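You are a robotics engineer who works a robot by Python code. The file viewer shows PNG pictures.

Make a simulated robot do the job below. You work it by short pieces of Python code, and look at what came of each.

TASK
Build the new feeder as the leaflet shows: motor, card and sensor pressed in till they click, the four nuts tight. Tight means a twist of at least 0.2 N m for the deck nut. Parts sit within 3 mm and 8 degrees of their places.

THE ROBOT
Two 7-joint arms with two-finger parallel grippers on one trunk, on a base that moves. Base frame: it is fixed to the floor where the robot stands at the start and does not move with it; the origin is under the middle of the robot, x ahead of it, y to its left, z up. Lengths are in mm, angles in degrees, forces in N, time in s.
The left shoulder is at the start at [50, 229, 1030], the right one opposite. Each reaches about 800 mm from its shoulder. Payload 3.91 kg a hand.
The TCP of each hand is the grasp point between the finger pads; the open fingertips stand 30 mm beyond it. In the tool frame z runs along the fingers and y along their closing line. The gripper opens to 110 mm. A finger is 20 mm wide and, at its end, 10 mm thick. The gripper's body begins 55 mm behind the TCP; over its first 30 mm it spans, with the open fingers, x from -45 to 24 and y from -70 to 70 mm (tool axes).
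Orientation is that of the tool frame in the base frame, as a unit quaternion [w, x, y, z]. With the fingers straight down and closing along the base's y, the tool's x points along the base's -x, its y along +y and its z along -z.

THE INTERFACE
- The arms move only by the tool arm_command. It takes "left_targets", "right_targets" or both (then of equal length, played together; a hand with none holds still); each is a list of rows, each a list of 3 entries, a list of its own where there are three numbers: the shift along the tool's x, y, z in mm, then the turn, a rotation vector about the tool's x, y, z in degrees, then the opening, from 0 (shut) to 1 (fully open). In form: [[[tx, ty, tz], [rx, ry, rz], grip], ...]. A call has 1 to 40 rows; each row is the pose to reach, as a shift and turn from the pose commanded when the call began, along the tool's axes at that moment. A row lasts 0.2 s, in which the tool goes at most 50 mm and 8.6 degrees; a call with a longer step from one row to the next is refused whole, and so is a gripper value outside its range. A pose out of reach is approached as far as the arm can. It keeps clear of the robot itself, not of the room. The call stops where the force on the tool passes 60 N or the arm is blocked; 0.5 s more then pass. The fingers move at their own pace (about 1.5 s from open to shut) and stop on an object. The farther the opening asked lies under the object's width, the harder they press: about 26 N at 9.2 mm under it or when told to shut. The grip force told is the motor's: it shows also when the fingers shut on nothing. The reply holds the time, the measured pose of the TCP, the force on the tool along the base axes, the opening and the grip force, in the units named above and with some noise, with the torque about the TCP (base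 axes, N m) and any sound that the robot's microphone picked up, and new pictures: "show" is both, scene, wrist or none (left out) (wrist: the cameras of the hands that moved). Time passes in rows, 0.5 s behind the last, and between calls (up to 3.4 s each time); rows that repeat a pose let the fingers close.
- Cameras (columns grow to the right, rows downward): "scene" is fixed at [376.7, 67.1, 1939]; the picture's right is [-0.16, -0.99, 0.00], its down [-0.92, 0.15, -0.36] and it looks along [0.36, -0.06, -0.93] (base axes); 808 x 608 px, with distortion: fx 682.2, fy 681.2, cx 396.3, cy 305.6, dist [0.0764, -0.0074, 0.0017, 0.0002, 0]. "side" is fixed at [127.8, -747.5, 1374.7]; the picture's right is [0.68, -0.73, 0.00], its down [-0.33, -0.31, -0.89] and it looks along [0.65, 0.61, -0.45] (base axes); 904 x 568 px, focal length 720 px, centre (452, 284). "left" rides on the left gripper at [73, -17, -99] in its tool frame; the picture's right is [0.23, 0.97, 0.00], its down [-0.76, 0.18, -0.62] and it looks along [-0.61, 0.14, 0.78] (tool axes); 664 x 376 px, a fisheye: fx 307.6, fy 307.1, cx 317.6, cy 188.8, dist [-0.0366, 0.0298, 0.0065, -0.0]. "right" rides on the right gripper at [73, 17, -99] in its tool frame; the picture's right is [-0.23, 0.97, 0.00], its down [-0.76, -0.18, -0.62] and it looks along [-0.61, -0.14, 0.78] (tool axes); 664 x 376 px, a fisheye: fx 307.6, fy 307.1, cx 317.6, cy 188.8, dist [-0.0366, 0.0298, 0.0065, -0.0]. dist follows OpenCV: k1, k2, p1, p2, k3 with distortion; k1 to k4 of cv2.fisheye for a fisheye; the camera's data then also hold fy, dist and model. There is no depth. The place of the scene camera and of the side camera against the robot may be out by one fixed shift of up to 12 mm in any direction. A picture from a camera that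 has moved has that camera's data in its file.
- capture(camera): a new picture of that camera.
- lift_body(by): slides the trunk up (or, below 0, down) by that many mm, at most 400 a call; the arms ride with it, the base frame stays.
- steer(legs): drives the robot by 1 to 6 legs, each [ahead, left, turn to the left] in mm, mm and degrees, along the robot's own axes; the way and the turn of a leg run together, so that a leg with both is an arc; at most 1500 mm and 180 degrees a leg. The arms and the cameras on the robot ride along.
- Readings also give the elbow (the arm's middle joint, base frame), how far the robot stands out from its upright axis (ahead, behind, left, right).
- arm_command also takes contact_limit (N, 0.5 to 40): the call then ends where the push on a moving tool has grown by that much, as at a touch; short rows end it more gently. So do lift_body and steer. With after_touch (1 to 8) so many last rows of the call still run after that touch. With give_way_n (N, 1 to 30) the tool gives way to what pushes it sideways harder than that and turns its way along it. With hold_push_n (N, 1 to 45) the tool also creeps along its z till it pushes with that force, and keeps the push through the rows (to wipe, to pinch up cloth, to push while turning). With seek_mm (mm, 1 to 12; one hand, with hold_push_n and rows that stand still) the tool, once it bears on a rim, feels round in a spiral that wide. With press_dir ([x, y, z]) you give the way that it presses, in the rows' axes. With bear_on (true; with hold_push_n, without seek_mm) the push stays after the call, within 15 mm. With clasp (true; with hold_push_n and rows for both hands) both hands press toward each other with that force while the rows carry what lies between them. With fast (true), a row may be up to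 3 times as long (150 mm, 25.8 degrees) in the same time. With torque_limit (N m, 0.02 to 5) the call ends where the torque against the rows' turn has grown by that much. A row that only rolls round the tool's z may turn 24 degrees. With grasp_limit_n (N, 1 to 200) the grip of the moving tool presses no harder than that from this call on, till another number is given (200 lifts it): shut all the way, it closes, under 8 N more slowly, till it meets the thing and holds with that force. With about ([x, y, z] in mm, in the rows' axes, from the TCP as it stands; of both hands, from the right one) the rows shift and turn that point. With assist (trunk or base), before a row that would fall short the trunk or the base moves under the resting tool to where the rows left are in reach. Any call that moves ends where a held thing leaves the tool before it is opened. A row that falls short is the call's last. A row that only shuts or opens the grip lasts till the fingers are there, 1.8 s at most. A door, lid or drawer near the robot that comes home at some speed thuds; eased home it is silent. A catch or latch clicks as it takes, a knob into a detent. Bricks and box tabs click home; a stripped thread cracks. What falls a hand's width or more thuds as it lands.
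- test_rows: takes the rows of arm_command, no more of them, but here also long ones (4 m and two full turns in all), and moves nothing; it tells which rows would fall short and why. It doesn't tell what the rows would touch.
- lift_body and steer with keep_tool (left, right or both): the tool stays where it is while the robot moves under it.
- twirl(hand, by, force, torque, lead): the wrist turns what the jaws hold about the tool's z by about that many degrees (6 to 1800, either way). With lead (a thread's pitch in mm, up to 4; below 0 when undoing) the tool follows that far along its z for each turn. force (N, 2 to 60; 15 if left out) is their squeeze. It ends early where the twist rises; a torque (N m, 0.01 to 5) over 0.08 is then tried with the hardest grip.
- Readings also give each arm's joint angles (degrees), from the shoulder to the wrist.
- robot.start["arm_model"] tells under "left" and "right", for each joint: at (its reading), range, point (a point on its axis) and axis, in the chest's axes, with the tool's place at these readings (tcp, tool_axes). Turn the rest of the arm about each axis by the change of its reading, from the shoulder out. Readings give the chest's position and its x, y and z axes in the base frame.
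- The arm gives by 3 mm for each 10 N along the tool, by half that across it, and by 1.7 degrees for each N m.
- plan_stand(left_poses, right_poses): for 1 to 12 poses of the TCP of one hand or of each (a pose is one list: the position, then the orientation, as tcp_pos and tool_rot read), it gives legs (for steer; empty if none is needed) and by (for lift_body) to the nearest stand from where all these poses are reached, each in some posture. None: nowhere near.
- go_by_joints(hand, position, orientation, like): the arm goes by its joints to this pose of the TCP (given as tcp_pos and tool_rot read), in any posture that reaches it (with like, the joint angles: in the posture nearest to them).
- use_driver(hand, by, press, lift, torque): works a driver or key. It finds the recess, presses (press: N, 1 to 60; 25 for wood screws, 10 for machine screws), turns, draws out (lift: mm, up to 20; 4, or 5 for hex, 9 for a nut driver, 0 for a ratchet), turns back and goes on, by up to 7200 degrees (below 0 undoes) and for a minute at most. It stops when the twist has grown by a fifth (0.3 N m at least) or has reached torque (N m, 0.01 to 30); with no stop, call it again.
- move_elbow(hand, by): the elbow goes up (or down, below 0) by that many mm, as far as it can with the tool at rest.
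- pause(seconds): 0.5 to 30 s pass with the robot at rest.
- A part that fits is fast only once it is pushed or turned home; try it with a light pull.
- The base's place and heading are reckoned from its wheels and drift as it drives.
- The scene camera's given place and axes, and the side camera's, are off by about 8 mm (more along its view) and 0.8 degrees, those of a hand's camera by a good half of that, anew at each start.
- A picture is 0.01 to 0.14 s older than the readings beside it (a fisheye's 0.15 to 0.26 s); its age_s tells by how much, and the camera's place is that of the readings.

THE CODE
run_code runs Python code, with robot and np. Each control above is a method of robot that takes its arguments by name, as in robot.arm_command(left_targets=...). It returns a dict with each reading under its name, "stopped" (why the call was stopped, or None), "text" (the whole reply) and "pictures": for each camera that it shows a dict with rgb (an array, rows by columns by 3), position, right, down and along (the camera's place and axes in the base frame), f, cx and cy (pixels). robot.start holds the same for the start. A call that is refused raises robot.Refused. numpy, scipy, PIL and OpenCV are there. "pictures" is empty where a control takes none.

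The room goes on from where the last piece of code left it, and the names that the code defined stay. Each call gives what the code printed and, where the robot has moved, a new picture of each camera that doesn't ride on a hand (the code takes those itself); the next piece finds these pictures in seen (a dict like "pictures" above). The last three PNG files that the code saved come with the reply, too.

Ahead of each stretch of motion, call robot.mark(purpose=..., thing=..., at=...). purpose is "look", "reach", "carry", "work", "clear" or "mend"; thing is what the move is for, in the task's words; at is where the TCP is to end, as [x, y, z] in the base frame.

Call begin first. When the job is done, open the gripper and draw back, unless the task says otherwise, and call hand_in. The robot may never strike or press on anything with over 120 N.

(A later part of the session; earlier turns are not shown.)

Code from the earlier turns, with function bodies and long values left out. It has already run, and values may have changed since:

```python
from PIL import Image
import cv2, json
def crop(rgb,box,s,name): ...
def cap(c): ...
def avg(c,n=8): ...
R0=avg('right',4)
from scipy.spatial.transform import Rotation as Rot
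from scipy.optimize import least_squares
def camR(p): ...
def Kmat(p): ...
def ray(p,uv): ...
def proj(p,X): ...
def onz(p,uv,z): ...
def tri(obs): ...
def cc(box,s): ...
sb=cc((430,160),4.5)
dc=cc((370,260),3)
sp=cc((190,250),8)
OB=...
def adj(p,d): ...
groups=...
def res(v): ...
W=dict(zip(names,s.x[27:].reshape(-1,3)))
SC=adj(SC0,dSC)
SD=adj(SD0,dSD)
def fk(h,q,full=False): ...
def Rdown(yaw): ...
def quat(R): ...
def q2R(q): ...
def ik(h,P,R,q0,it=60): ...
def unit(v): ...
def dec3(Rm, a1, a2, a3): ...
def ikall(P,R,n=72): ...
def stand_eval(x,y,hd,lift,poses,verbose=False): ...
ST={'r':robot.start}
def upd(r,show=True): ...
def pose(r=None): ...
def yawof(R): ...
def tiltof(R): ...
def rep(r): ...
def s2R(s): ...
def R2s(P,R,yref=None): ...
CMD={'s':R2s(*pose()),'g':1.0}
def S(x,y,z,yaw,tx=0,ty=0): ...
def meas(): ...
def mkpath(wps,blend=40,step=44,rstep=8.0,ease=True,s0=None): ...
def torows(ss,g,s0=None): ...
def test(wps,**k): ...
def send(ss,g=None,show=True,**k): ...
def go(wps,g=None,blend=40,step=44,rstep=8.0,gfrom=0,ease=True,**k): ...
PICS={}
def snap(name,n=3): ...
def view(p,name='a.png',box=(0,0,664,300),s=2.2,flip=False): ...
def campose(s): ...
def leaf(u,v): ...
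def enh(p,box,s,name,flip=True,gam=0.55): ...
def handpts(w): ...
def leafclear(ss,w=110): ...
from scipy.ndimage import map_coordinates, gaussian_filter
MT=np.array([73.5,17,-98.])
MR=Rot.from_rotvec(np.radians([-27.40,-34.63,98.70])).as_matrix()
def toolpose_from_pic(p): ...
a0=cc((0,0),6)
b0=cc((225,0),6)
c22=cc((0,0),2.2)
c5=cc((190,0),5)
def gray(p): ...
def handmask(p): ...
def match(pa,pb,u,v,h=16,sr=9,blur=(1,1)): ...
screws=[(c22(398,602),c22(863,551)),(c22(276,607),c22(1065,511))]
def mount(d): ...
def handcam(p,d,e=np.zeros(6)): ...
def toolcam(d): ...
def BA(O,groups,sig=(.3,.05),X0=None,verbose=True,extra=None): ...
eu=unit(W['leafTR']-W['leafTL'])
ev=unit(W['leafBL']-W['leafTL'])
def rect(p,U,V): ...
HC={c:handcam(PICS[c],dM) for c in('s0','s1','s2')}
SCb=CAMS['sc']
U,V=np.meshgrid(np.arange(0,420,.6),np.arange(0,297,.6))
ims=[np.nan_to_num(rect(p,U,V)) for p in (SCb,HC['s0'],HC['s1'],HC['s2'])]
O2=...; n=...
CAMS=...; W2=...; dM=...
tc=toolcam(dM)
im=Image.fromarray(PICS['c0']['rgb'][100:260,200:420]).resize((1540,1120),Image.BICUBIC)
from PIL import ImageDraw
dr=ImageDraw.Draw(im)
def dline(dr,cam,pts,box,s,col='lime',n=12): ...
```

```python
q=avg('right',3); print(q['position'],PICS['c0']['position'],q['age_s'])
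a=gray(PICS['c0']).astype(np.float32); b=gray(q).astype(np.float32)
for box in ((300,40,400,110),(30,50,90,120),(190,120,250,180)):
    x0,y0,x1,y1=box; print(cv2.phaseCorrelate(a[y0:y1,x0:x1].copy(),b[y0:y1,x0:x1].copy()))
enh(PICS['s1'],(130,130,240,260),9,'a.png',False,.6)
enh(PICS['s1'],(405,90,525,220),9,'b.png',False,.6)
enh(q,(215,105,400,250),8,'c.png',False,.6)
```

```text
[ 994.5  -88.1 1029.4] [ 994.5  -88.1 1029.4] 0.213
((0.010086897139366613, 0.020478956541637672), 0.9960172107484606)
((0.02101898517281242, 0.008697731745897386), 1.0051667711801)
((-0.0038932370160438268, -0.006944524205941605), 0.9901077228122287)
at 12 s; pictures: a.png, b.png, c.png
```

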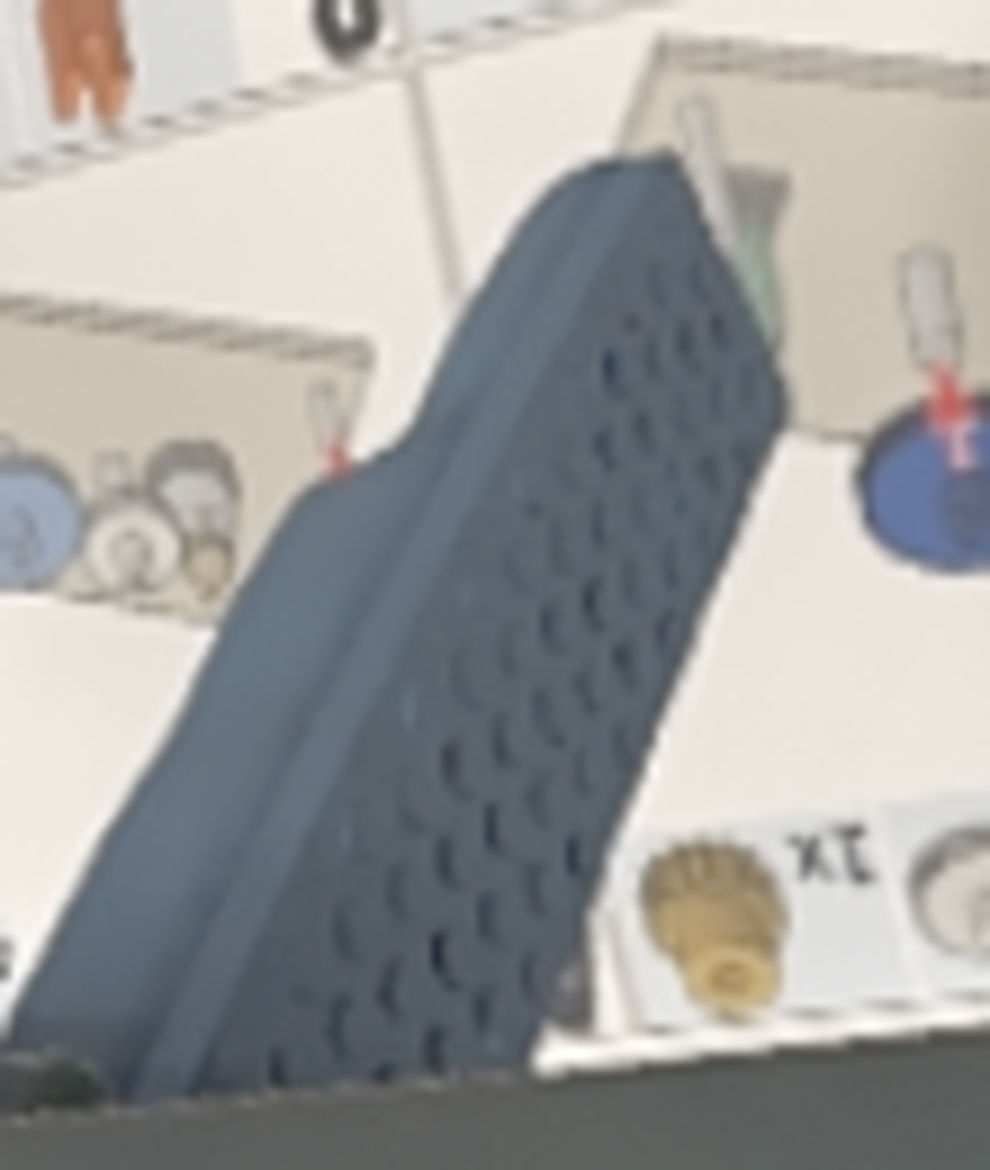

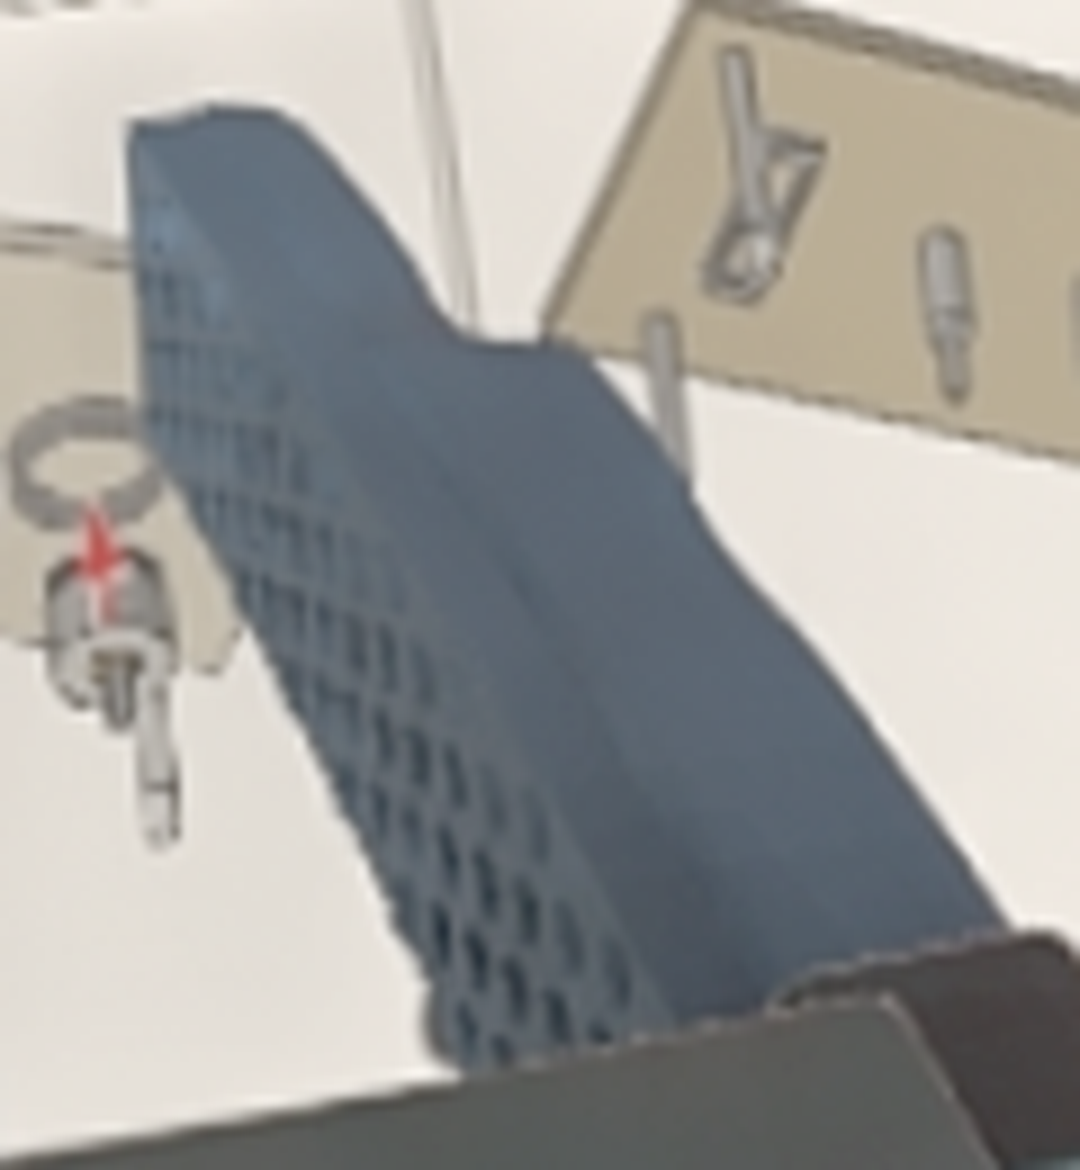

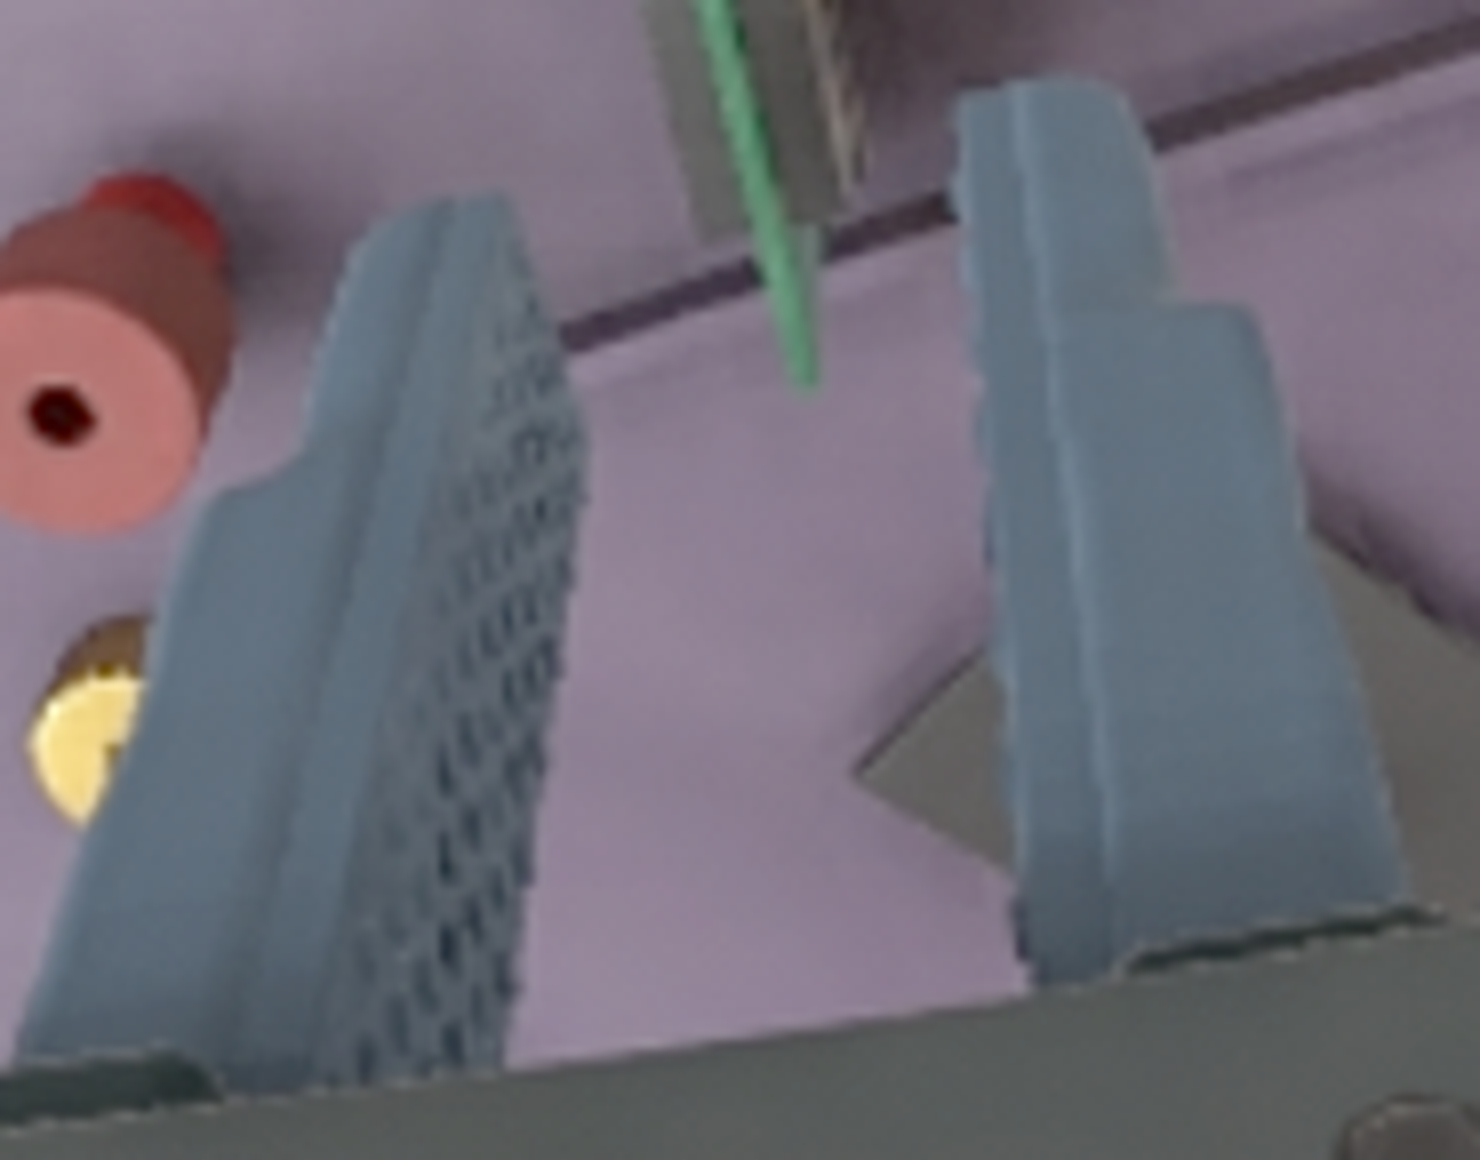

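```python
fa=cc((130,130),9); fb=cc((405,90),9); fc=cc((215,105),8)
FP=[((1,-55),fa(672,152)),((-1,-55),fa(788,412)),((1,55),fb(128,121)),((-1,55),fb(146,425)),((1,-13.2),fc(508,190)),((-1,-13.2),fc(590,435)),((1,13.2),fc(957,93))]
FL=[((1,-55),fa(200,1085)),((1,55),fb(680,1020)),((-1,-55),fa(610,850)),((-1,55),fb(385,890)),((1,-13.2),fc(315,1075)),((-1,-13.2),fc(535,850)),((1,13.2),fc(1012,850))]
def fres(d,a=10,dl=0,zt=30):
    tc=toolcam(d); r=[]
    for (sx,y),uv in FP: r+=list(proj(tc,[sx*a,y+np.sign(y)*dl,zt])-uv)
    for (sx,y),uv in FL:
        n=unit(np.cross([0,0,1],np.array([sx*a,y+np.sign(y)*dl,0])-tc['position'])); r.append(307*n@ray(tc,uv))
    return np.array(r)
def f(v):
    d=v[:6]; tc=toolcam(d); r=[fres(d,*v[6:9])/.5,(v[6:9]-[10,0,30])/[.5,.5,.5],d/[3,3,3,.5,.5,.5]]
    for (ua,ub),sx in zip(screws,v[9:].reshape(2,3)): r+=[(proj(tc,sx*[1,-1,1])-ua)/.3,(proj(tc,sx)-ub)/.3]
    r.append((v[9:12]-v[12:15])[[0,2]]/.05)
    return np.concatenate(r)
s=least_squares(f,np.r_[np.zeros(6),10,0,30,24,25,-60,24,45,-60]); print(s.x,np.sqrt(np.diag(np.linalg.inv(s.jac.T@s.jac)))); print(fres(s.x[:6],*s.x[6:9]))
fpar=s.x[6:9]
for sig in ((.5,.1),(1.5,.2)):
    dM,CAMS,W2=BA(O2,groups,sig=sig,extra=lambda d,X:fres(d,*fpar)/.5)
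    print(np.linalg.norm(W2['baseFL']-W2['baseFR']),np.linalg.norm(W2['baseBR']-W2['baseFR']),np.linalg.norm(W2['leafTL']-W2['leafTR']),np.linalg.norm(W2['leafTL']-W2['leafBL']))
    for k in ('cardL','cardR','matBL','matFL','baseFR','postFR','postBL','nut3','white'): print(k,W2[k])
```

```text
[  0.03   4.2   -3.69   0.46  -0.66  -0.41   9.53   0.5   30.1   22.88  25.23 -62.38  22.88  45.89 -62.38] [0.4  0.26 0.75 0.08 0.2  0.1  0.1  0.11 0.49 0.34 0.17 0.68 0.34 0.28 0.68]
[-0.44 -0.37  0.37 -1.12  0.34 -0.01  0.21 -0.15  0.2  -0.04  0.46  0.8  -0.5   0.85 -0.44 -0.23  0.05 -0.12 -0.23  0.11  0.3 ]
mount [-0.89  3.5  -2.93  0.3  -0.26 -0.7 ] +- [0.33 0.37 0.57 0.1  0.14 0.14] cost 130.63554150838877 screws [ 22.82  24.85 -61.72  21.9   45.87 -61.02]
sc 96 rms 0.3 [-0.02 -1.81 -0.66  0.01  0.01 -0.24] []
sd 45 rms 0.42 [-2.28  1.46  0.55  0.03 -0.01 -0.19] [('hopC', np.float64(1.8))]
c0 16 rms 0.4 [ 2.41  0.03 -2.55  0.02 -0.08  0.24] [('hopB', np.float64(1.4))]
s0 66 rms 0.32 [ 0.15 -0.97 -0.22 -0.   -0.11 -0.23] [('leafBR', np.float64(1.4))]
s1 12 rms 0.14 [-3.77 -0.5  -1.22 -0.57  0.07  0.03] []
s2 50 rms 0.09 [ 0.17  0.89 -1.93 -0.07  0.01 -0.19] []
241.14795254021448 130.2910927560664 421.88633045137067 302.3477605537857
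cardL [ 961.02 -134.82  863.3 ]
cardR [ 947.02 -179.55  864.6 ]
matBL [1041.97 -133.09  815.37]
matFL [662.9  -89.45 816.5 ]
baseFR [748.84  72.92 821.27]
postFR [765.42  86.13 890.91]
postBL [888.1  272.2  890.85]
nut3 [ 654.59 -495.14  830.98]
white [ 891.76 -515.93  836.98]
mount [-1.04  3.31 -2.75  0.23 -0.27 -0.67] +- [0.44 0.44 0.7  0.12 0.19 0.17] cost 114.11426289798871 screws [ 23.12  24.5  -61.9   22.67  45.17 -61.56]
sc 96 rms 0.34 [ 0.28 -2.02 -1.5  -0.    0.01 -0.22] [('leafTL', np.float64(1.5)), ('cardR', np.float64(1.2))]
sd 45 rms 0.42 [-1.61  1.01  0.02  0.04 -0.01 -0.17] [('hopC', np.float64(1.8))]
c0 16 rms 0.37 [ 2.78  0.02 -2.92  0.09 -0.04  0.32] [('hopB', np.float64(1.3))]
s0 66 rms 0.32 [ 0.69 -1.46 -0.55 -0.05 -0.1  -0.18] [('leafBR', np.float64(1.4))]
s1 12 rms 0.13 [-3.81 -0.47 -1.56 -0.76  0.23  0.03] []
s2 50 rms 0.09 [-0.03  1.03 -2.08 -0.29  0.08 -0.28] []
241.05044365274443 130.2351889946662 423.85204882672423 302.31882363972693
cardL [ 961.28 -134.9   862.8 ]
cardR [ 947.33 -179.64  864.04]
matBL [1042.27 -133.11  814.67]
matFL [663.22 -89.75 815.95]
baseFR [749.07  72.64 820.85]
postFR [765.66  85.83 890.48]
postBL [888.18 271.91 890.43]
nut3 [ 655.08 -495.34  830.48]
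white [ 892.23 -516.05  836.46]
at 12 s; pictures: none, as the robot has not moved
```

```python
INT0={k:R0[k] for k in('f','fy','cx','cy')}
def setint(q,d):
    if len(d)>6: q['f']=INT0['f']*(1+d[6]/100); q['fy']=INT0['fy']*(1+d[6]/100); q['cx']=INT0['cx']+d[7]; q['cy']=INT0['cy']+d[8]
    return q
def handcam(p,d,e=np.zeros(6)):
    P,R=toolpose_from_pic(p); R=Rot.from_rotvec(np.radians(e[3:])).as_matrix()@R; P=P+e[:3]
    t,M=mount(d); q=dict(p); q['position']=P+R@t; q['right'],q['down'],q['along']=(R@M).T; return setint(q,d)
def toolcam(d):
    t,M=mount(d); q={k:R0[k] for k in('f','fy','cx','cy','dist','model')}; q['position']=t; q['right'],q['down'],q['along']=M.T; return setint(q,d)
def BA(O,groups,sig=(.3,.05),X0=None,verbose=True,isig=(1,3,3),extra=None):
    hs=sorted({o[1] for o in O}-{'sc','sd'}); ns=sorted({o[0] for o in O}); ni={k:i for i,k in enumerate(ns)}
    cams0={'sc':SC,'sd':SD,**{h:PICS[h] for h in hs}}
    Xi=np.array([X0[k] if X0 and k in X0 else tri([(cams0[c],uv) for kk,c,uv in O if kk==k])[0] for k in ns])
    by={c:(np.array([ni[k] for k,cx,uv in O if cx==c]),np.array([uv for k,cx,uv in O if cx==c])) for c in cams0}
    def unpack(v): return v[:9],v[9:21].reshape(2,6),v[21:27].reshape(2,3),v[27:30],v[30:30+6*len(hs)].reshape(-1,6),v[30+6*len(hs):].reshape(-1,3)
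    def f(v,det=False):
        d,F,Sx,fp,E,X=unpack(v); cams={'sc':adj(SC,F[0]),'sd':adj(SD,F[1])}
        for h,e in zip(hs,E): cams[h]=handcam(PICS[h],d,e)
        rr={c:(proj(cams[c],X[i])-uv) for c,(i,uv) in by.items()}
        if det: return rr,cams
        r=[x.ravel()/.35 for x in rr.values()]
        for g in groups:
            z=X[[ni[k] for k in g if k in ni],2]; r.append((z-z.mean())/.2)
        tc=toolcam(d)
        for (ua,ub),sx in zip(screws,Sx): r+=[(proj(tc,sx*[1,-1,1])-ua)/.3,(proj(tc,sx)-ub)/.3]
        r+=[(Sx[0]-Sx[1])[[0,2]]/.05,fres(d,*fp)/.5,(fp-[10,0,30])/.5]
        r+=[d/np.r_[3,3,3,.5,.5,.5,isig],(F/[15,15,15,1,1,1]).ravel(),(E/([sig[0]]*3+[sig[1]]*3)).ravel()]
        if extra: r.append(extra(d,{k:X[i] for k,i in ni.items()}))
        return np.concatenate(r)
    v0=np.r_[0,4,-3,.4,-.5,-.5,np.zeros(15),[23,25,-62,23,46,-62],9.5,.5,30,np.zeros(6*len(hs)),Xi.ravel()]
    s=least_squares(f,v0,loss='soft_l1',x_scale='jac',max_nfev=60)
    d,F,Sx,fp,E,X=unpack(s.x); rr,cams=f(s.x,True)
    sd=np.sqrt(np.diag(np.linalg.inv(s.jac.T@s.jac)))
    if verbose:
        print('mount',d,'+-',sd[:9],'cost',round(s.cost,1),'fp',fp,s.status)
        for c in rr:
            e=np.linalg.norm(rr[c],axis=1); print(c,len(e),'rms',round(np.sqrt((e**2).mean()),2),E[hs.index(c)] if c in hs else F[['sc','sd'].index(c)],[(ns[i],round(float(x),1)) for i,x in zip(by[c][0],e) if x>1.2])
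    return d,cams,dict(zip(ns,X))
for isig in ((1,3,3),(.01,.01,.01)):
    dM,CAMS,W2=BA(O2,groups,sig=(1.5,.2),X0=W2,isig=isig)
    for k in ('cardL','cardR','baseFR','postBL'): print(k,W2[k])
```

```text
mount [-0.45  4.07 -3.98  0.48 -0.45 -0.41 -0.19 -0.28 -0.03] +- [0.43 0.28 0.88 0.21 0.24 0.2  0.29 1.43 1.13] cost 80.9 fp [ 9.47  0.49 30.05] 2
sc 96 rms 0.28 [ 0.41  4.73  1.83 -0.19  0.05 -0.53] []
sd 45 rms 0.41 [-7.34  6.7   7.13 -0.09  0.06 -0.5 ] [('hopC', 1.8)]
c0 16 rms 0.41 [ 0.94  0.05 -0.89  0.02 -0.08  0.24] [('hopB', 1.3)]
s0 66 rms 0.31 [-0.04  0.36  0.08 -0.05  0.07 -0.18] [('leafBR', 1.4)]
s1 12 rms 0.13 [-3.39 -1.48  1.   -0.53  0.04  0.07] []
s2 50 rms 0.07 [ 0.75  0.59 -0.23  0.08 -0.02 -0.12] []
cardL [ 959.64 -134.58  866.88]
cardR [ 945.42 -179.26  868.15]
baseFR [748.    73.84 825.08]
postBL [887.79 272.11 894.63]
mount [-0.31  4.14 -4.25  0.45 -0.45 -0.44 -0.   -0.    0.  ] +- [0.39 0.27 0.77 0.08 0.15 0.1  0.01 0.01 0.01] cost 81.1 fp [ 9.47  0.5  30.04] 2
sc 96 rms 0.28 [ 1.14  4.69  0.64 -0.18  0.05 -0.54] []
sd 45 rms 0.4 [-6.47  7.57  6.43 -0.09  0.05 -0.51] [('hopC', 1.8)]
c0 16 rms 0.41 [ 1.09  0.26 -0.9   0.02 -0.07  0.23] [('hopB', 1.4)]
s0 66 rms 0.31 [-0.15  0.38  0.28 -0.06  0.07 -0.2 ] [('leafBR', 1.4)]
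s1 12 rms 0.13 [-3.35 -1.74  0.82 -0.54  0.04  0.07] []
s2 50 rms 0.07 [ 0.77  0.42 -0.3   0.07 -0.04 -0.11] []
cardL [ 959.72 -134.41  866.75]
cardR [ 945.5  -179.08  868.05]
baseFR [748.25  73.8  825.04]
postBL [887.95 271.85 894.5 ]
at 12 s; pictures: none, as the robot has not moved
```

```python
W.update({k:v for k,v in W2.items() if k[0]!='L'}); SCb,SDb=CAMS['sc'],CAMS['sd']
eu=unit(W['leafTR']-W['leafTL']); ev=unit(W['leafBL']-W['leafTL']); nl=unit(np.cross(ev,eu))
def snap(name,n=3):
    p=avg('right',n); PICS[name]=p; p['name']=name; p['w']=ST['r']['right_grip_width']; p['q']=ST['r']['right_joint angles']; p['cmd']=CMD['s'].copy(); p['s']=meas()
    p['tp']=R2s(*toolpose_from_pic(p),CMD['s'][3]); print(name,'pic pose',p['tp'],'minus cmd',p['tp']-p['cmd'])
    return handcam(p,dM)
def samp(cam,X):
    uv=proj(cam,X.reshape(-1,3))
    if 'f32' not in cam: cam['f32']=np.sqrt(cam['rgb'].astype(np.float32)*255)
    return np.stack([map_coordinates(cam['f32'][...,k],[uv[:,1],uv[:,0]],order=3,prefilter=False,mode='nearest') for k in range(3)],-1).reshape(X.shape[:-1]+(3,))
def edges(cam,P,N,sr=1.5,pol=0):
    t=np.linspace(-sr,sr,41); I=samp(cam,P[:,None,:]+t[None,:,None]*N[:,None,:])
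    G=np.gradient(I,axis=1); g=np.linalg.norm(G,axis=2)
    if pol: g=g*(np.sign(G.sum(2))==pol)
    i=g.argmax(1); ok=(i>0)&(i<40); ii=np.clip(i,1,39); k=np.arange(len(P))
    a,b,c=g[k,ii-1],g[k,ii],g[k,ii+1]; o=t[ii]+.5*(a-c)/(a-2*b+c-1e-9)*(t[1]-t[0])
    return P+o[:,None]*N,ok&(b>0.3*np.median(b)),b
def fitc(cam,c,z,r,sr=1.5,arcs=((0,360),),fixr=False,pol=0,it=3):
    c=np.array(c[:2],float); th=np.radians(np.concatenate([np.arange(a,b,5) for a,b in arcs])); N=np.c_[np.cos(th),np.sin(th),0*th]
    for i in range(it):
        E,ok,b=edges(cam,np.r_[c,z]+r*N,N,sr if i==0 else min(sr,1.0),pol)
        s=least_squares(lambda v:np.linalg.norm(E[ok,:2]-v[:2],axis=1)-(r if fixr else v[2]),np.r_[c,r],loss='cauchy',f_scale=.15)
        c=s.x[:2]; r=r if fixr else s.x[2]
    return dict(c=np.r_[c,z],r=r,E=E[ok],mad=np.median(np.abs(s.fun)),n=ok.sum())
def circ(c,r,n=48): th=np.linspace(0,2*np.pi,n); return np.array(c,float)+r*np.c_[np.cos(th),np.sin(th),0*th]
def rectp(c,ang,a,b):
    u=np.array([np.cos(np.radians(ang)),np.sin(np.radians(ang)),0]); v=np.array([-u[1],u[0],0]); c=np.array(c,float)
    return np.array([c+i*a/2*u+j*b/2*v for i,j in((1,1),(-1,1),(-1,-1),(1,-1),(1,1))])
def fitr(cam,c,z,ang,a,b,sr=1.5,sides=(0,1,2,3),fix=False,pol=0,it=3,rng=None):
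    # sides: 0:+u 1:+v 2:-u 3:-v
    x=np.r_[c[:2],ang,a,b].astype(float); x0=x.copy()
    for i in range(it):
        Es=[]
        for k in sides:
            an=np.radians(x[2]+90*k); n=np.array([np.cos(an),np.sin(an),0]); tt=np.array([-n[1],n[0],0]); h,l=(x[3],x[4]) if k%2==0 else (x[4],x[3])
            lo,hi=(rng or {}).get(k,(-.85,.85)); u=np.linspace(lo,hi,max(6,int(l*(hi-lo)/2)))*l/2
            E,ok,_=edges(cam,np.r_[x[:2],z]+h/2*n+u[:,None]*tt,np.tile(n,(len(u),1)),sr if i==0 else min(sr,1.),pol); Es.append((k,E[ok]))
        def f(v):
            r=[(E[:,:2]-v[:2])@[np.cos(np.radians(v[2]+90*k)),np.sin(np.radians(v[2]+90*k))]-v[3+k%2]/2 for k,E in Es]
            return np.concatenate(r+[(v[3:]-x0[3:])*1e-3])
        if fix: s=least_squares(lambda v:f(np.r_[v,x0[3:]]),x[:3],loss='cauchy',f_scale=.15); x=np.r_[s.x,x0[3:]]
        else: s=least_squares(f,x,loss='cauchy',f_scale=.15); x=s.x
    return dict(c=np.r_[x[:2],z],ang=x[2],a=x[3],b=x[4],E=np.vstack([E for k,E in Es]),mad=np.median(np.abs(s.fun)))
def pf(n,f): print(n,f['c'],*[f'{k}={f[k]:.2f}' for k in('r','ang','a','b','mad','n') if k in f])
def show(cam,ctr,half=40,shapes=(),name='a.png',px=1100,gam=.75):
    uv=proj(cam,np.array(ctr,float)); hx,hy=(half,half) if np.ndim(half)==0 else half
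    x0=int(round(uv[0]-hx)); y0=int(round(uv[1]-hy)); s=max(1,int(px/(2*max(hx,hy))))
    a=((cam['rgb']/255.)**gam*255).astype(np.uint8)
    im=Image.fromarray(a).crop((x0,y0,x0+2*hx,y0+2*hy)).resize((2*hx*s,2*hy*s),Image.BICUBIC); dr=ImageDraw.Draw(im)
    cols=['lime','red','cyan','magenta','yellow','orange']
    for i,sh in enumerate(shapes):
        if isinstance(sh,dict):
            for u in (proj(cam,sh['E'])-[x0,y0]+.5)*s-.5: dr.ellipse([u[0]-1.5,u[1]-1.5,u[0]+1.5,u[1]+1.5],fill='white')
            sh=circ(sh['c'],sh['r']) if 'r' in sh else rectp(sh['c'],sh['ang'],sh['a'],sh['b'])
        dline(dr,cam,sh,np.array([x0,y0]),s,cols[i%6],6)
    if name: im.save(name); print(name,'box',(x0,y0),'s',s)
    return cc((x0,y0),s) if name else im
p=PICS['c0']; p['tp']=R2s(*toolpose_from_pic(p),-106); print(p['tp'],CMD['s'])
cam=handcam(p,dM)
zc=868.3
a=onz(cam,c5(545,423),zc); b=onz(cam,c5(628,768),zc); print(a,b,np.linalg.norm(a-b),np.degrees(np.arctan2(*(a-b)[1::-1])))
ctr=(a+b)/2; an=np.degrees(np.arctan2(*(a-b)[1::-1]))
for nm,uv in dict(footA=(530,338),footB=(598,325),footA0=(531,322),footB0=(597,311),chipL=(526,520),chipR=(625,500),chipL2=(563,676),chipR2=(652,655)).items():
    print(nm,[np.round(Rot.from_euler('z',-an,degrees=True).apply(onz(cam,c5(*uv),z)-ctr),1) for z in (820,826,860)])
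show(cam,ctr-[0,0,15],(70,70),[rectp(ctr,an,47,1.8),rectp([*ctr[:2],826],an,47,10),rectp([*ctr[:2],820],an,47,10)])
```

```text
[ 956.88 -153.43  931.36 -106.61    0.14    0.18] [ 958.  -154.   932.  -106.6    0.     0. ]
[ 958.81 -134.58  868.3 ] [ 943.97 -179.75  868.3 ] 47.53717418631153 71.82026641183712
footA [array([ 21.1,   6.1, -48.3]), array([ 22.7,   5.3, -42.3]), array([31.9,  0.5, -8.3])]
footB [array([ 21. ,  -3.8, -48.3]), array([ 22.7,  -4.3, -42.3]), array([31.9, -7.5, -8.3])]
footA0 [array([ 23.4,   5.4, -48.3]), array([ 25. ,   4.6, -42.3]), array([33.8, -0. , -8.3])]
footB0 [array([ 23.1,  -4.1, -48.3]), array([ 24.7,  -4.6, -42.3]), array([33.6, -7.7, -8.3])]
chipL [array([ -7.1,  13.1, -48.3]), array([ -4.7,  12.1, -42.3]), array([ 9. ,  6.3, -8.3])]
chipR [array([ -6.8,  -2.1, -48.3]), array([ -4.4,  -2.7, -42.3]), array([ 9.2, -6.1, -8.3])]
chipL2 [array([-34.7,  13.6, -48.3]), array([-31.5,  12.5, -42.3]), array([-13.5,   6.6,  -8.3])]
chipR2 [array([-33.7,  -1. , -48.3]), array([-30.5,  -1.6, -42.3]), array([-12.6,  -5.2,  -8.3])]
a.png box (238, 40) s 7
at 12 s; pictures: a.png
```

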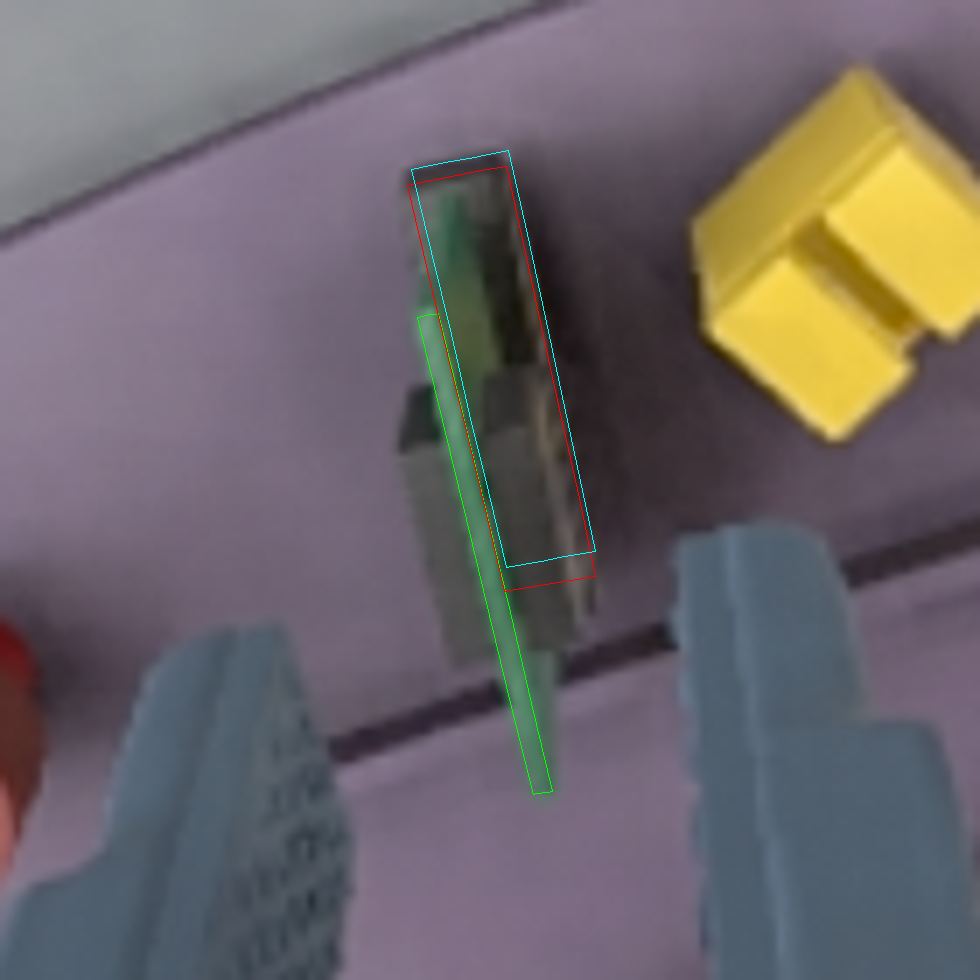

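```python
yc=onz(cam,c5(736,365),820); print('yellow corner',Rot.from_euler('z',-an,degrees=True).apply(yc-ctr))
def off(p): d=p['cmd']-p['tp']; d[4:]=0; return d
PICS['c0']['cmd']=CMD['s'].copy()
def grip(g,n=1,**k): return send([CMD['s']]*n,g,**k)
t=S(*ctr[:2],874,an-180)+off(PICS['c0']); print(t)
robot.mark(purpose='reach',thing='card',at=t[:3].tolist())
ss=mkpath([t+[0,0,32,0,0,0],t],blend=10,step=20)
send(list(ss)+[t],[20/110]*len(ss)+[0])
cam=snap('c1'); view(cam,'a.png',(200,20,460,260),5)
```

```text
yellow corner [ 11.38 -21.89 -48.3 ]
[ 952.51 -157.73  874.64 -108.17    0.      0.  ]
t=13.9 P=[ 951.9 -156.2  874.7] yaw=-108.1 tilt=[-0.25 -0.04] F=[-1.  -0.3 -1.2] T=[-0.02 -0.03 -0.02] w=10.9 gf=26.1 q=[ 107   94 -120   86  -90   78  -34] cz=1141.0 right joints allow a turn about the tool's z of: [200.0, -130.0]
c1 pic pose [ 951.71 -158.64  873.94 -108.02   -0.06    0.11] minus cmd [-0.8  -0.9  -0.7   0.15 -0.06  0.11]
at 14 s; pictures: scene, side, a.png
```

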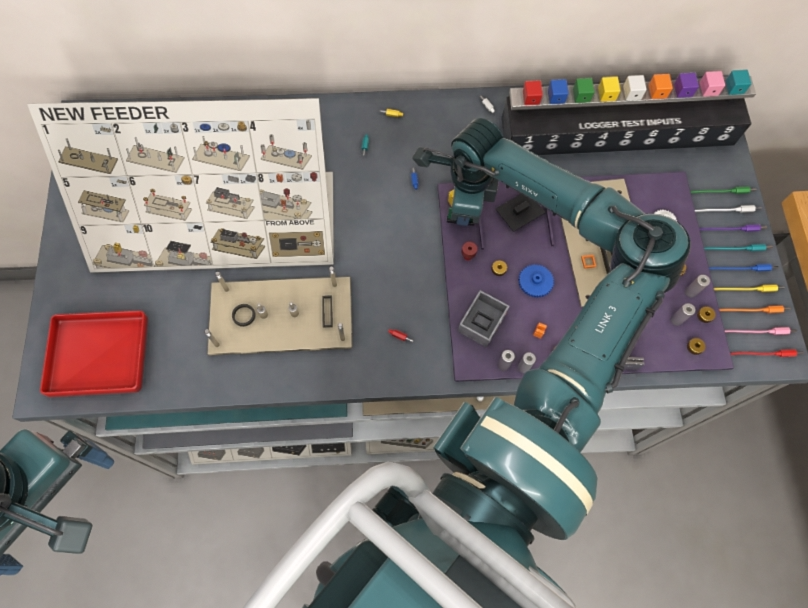

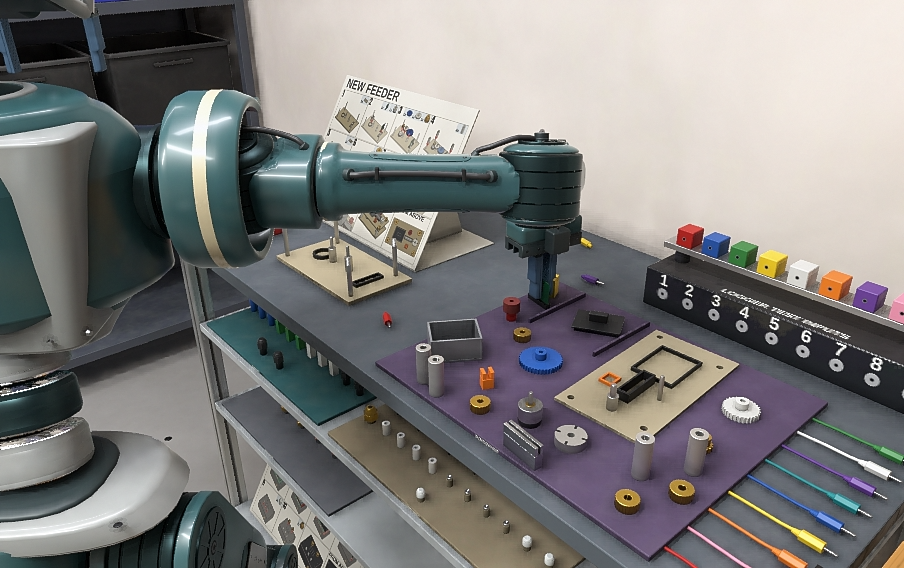

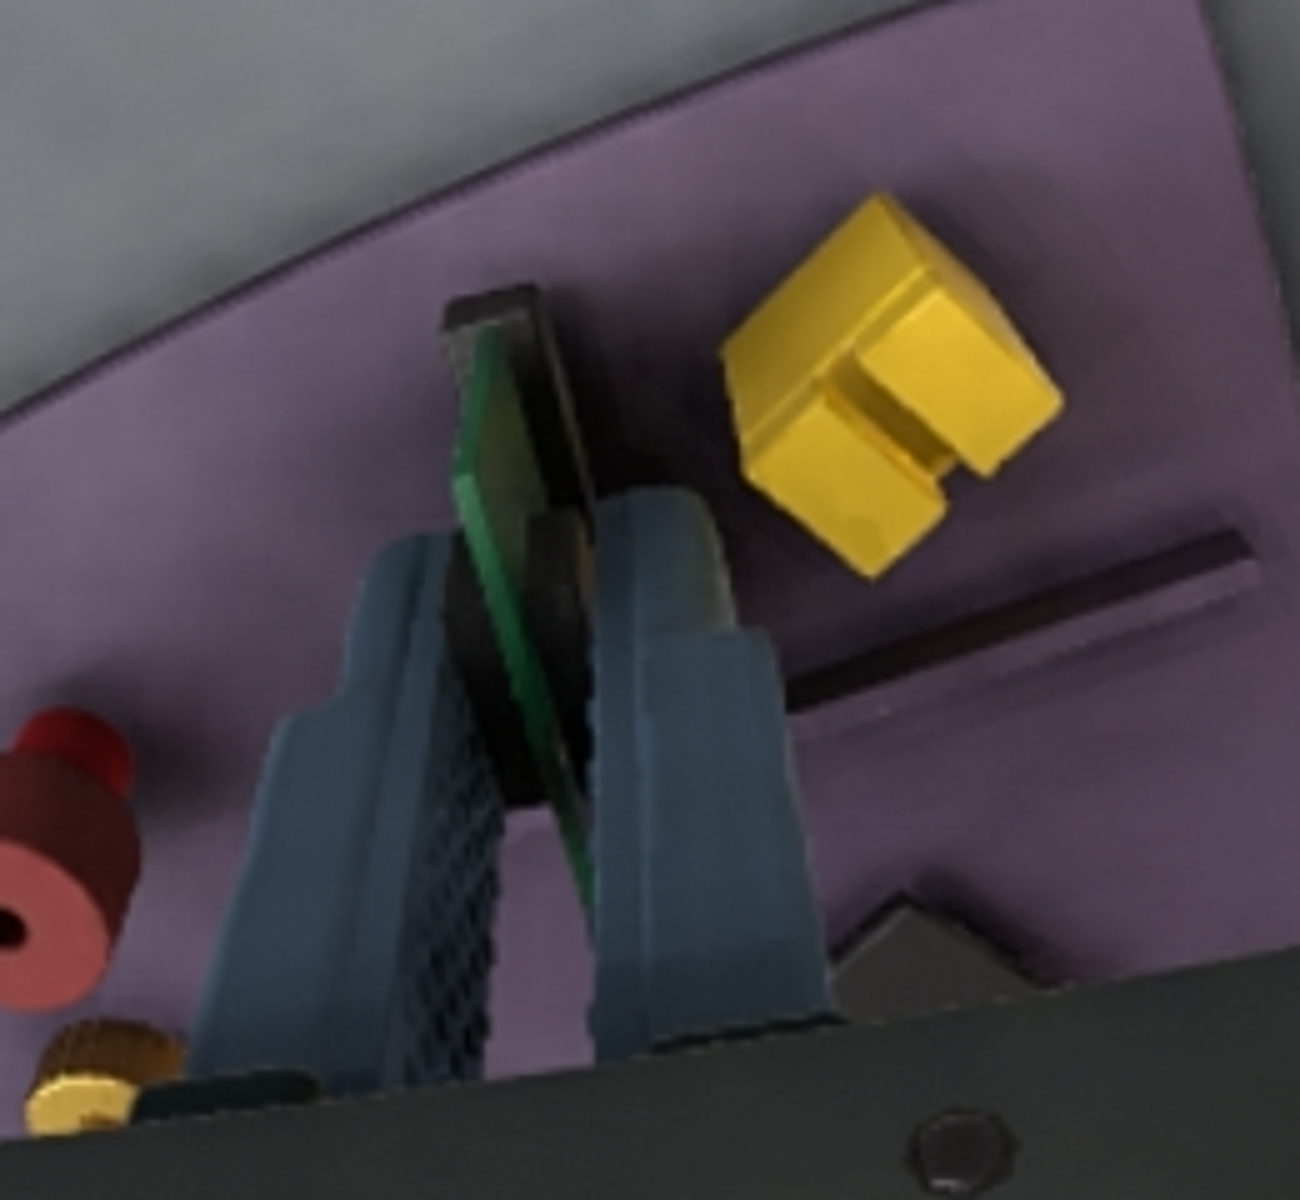

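```python
k1=cc((200,20),5)
prs=[((747,435),(745,475)),((835,516),(872,578)),((973,388),(1063,400)),((855,248),(880,193)),((736,365),(722,355)),((1133,513),(1237,530)),((161,784),(8,928)),((545,423),(461,485)),((531,322),(447,303)),((597,311),(534,284))]
def camat(p,s):
    t,M=mount(dM); R=s2R(s); q=dict(p); q['position']=s[:3]+R@t; q['right'],q['down'],q['along']=(R@M).T; return q
for key in ('tp','cmd','s'):
    A=camat(PICS['c0'],PICS['c0'][key]); B=camat(PICS['c1'],PICS['c1'][key]); print(key)
    for a,b in prs:
        X,e=tri([(A,c5(*a)),(B,k1(*b))]); print('  ',X,round(e[0]*2,2))
tc=toolcam(dM)
print('in tool: top corner',[onz(tc,k1(461,485),z) for z in (4,6,8)])
print('foot',[(onz(tc,k1(447,303),z),onz(tc,k1(534,284),z)) for z in (52,54,56)])
```

```text
tp
   [ 975.78 -152.59  851.79] 0.34
   [ 980.88 -167.9   851.59] 0.32
   [1004.23 -159.96  850.93] 0.48
   [ 998.92 -146.95  812.74] 0.17
   [ 975.52 -153.33  819.38] 0.31
   [1019.83 -200.26  822.14] 0.85
   [ 880.48 -156.34  855.46] 1.2
   [ 958.89 -134.48  868.65] 0.01
   [ 953.62 -132.91  820.8 ] 0.35
   [ 961.55 -137.26  815.5 ] 0.47
cmd
   [ 975.22 -157.5   840.21] 1.3
   [ 980.9  -173.26  841.66] 0.4
   [1006.04 -165.54  839.32] 0.5
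   [1000.66 -156.    782.13] 0.34
   [ 974.31 -160.45  798.69] 1.33
   [1022.49 -207.12  811.65] 0.86
   [ 881.27 -156.34  855.57] 0.71
   [ 958.5  -136.06  864.11] 1.5
   [ 953.66 -133.97  816.46] 2.14
   [ 960.43 -140.25  803.53] 2.15
s
   [ 974.79 -155.93  840.45] 1.89
   [ 980.38 -171.95  841.27] 0.93
   [1005.67 -165.38  836.34] 0.1
   [1000.03 -155.9   777.19] 0.26
   [ 974.   -158.08  801.26] 1.95
   [1021.99 -206.36  810.2 ] 0.5
   [ 883.22 -153.58  858.67] 0.95
   [ 958.76 -133.97  866.25] 2.09
   [ 954.83 -130.94  823.54] 2.56
   [ 961.23 -137.03  810.8 ] 2.65
in tool: top corner [array([25.76, -0.39,  4.  ]), array([24.87, -0.79,  6.  ]), array([23.98, -1.2 ,  8.  ])]
foot [(array([25.6, -6. , 52. ]), array([25.55,  3.36, 52.  ])), (array([24.98, -6.35, 54.  ]), array([24.94,  3.13, 54.  ])), (array([24.36, -6.7 , 56.  ]), array([24.32,  2.9 , 56.  ]))]
at 14 s; pictures: none, as the robot has not moved
```

```python
sl=onz(SCb,[sp(1060,367),sp(1137,363),sp(1143,618),sp(1065,620)],831); print(sl,sl.mean(0))
BANG=np.degrees(np.arctan2(*(W['baseFL']-W['baseFR'])[1::-1]))-90; print(BANG)
c=CMD['s']; t=S(*sl.mean(0)[:2],912,BANG)
wp=[c+[0,0,85,0,0,0],S(840,-20,965,-45),t+[0,0,50,0,0,0],t]
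ss=mkpath(wp,blend=[35,90,30]); print(len(ss),leafclear(ss,12))
robot.mark(purpose='carry',thing='card',at=t[:3].tolist())
go(wp,blend=[35,90,30])
cam=snap('c2'); view(cam,'a.png'); view(cam,'b.png',(220,0,420,200),6)
```

```text
[[847.06 110.23 831.  ]
 [845.18  93.72 831.  ]
 [786.77 100.55 831.  ]
 [789.14 116.89 831.  ]] [817.04 105.35 831.  ]
-6.899370464571589
17 94.9
t=17.8 P=[817.7 106.6 909.9] yaw=-6.7 tilt=[ 0.11 -0.01] F=[-0.2 -0.3 -0.3] T=[-0.01  0.02  0.03] w=10.8 gf=26.0 q=[ 105   64 -116  109  -87   77  -85] cz=1138.2 right joints allow a turn about the tool's z of: [250.0, -80.0]
c2 pic pose [816.01 106.69 910.72  -6.71   0.1    0.11] minus cmd [-1.02  1.34 -1.28  0.19  0.1   0.11]
at 18 s; pictures: scene, side, a.png, b.png
```

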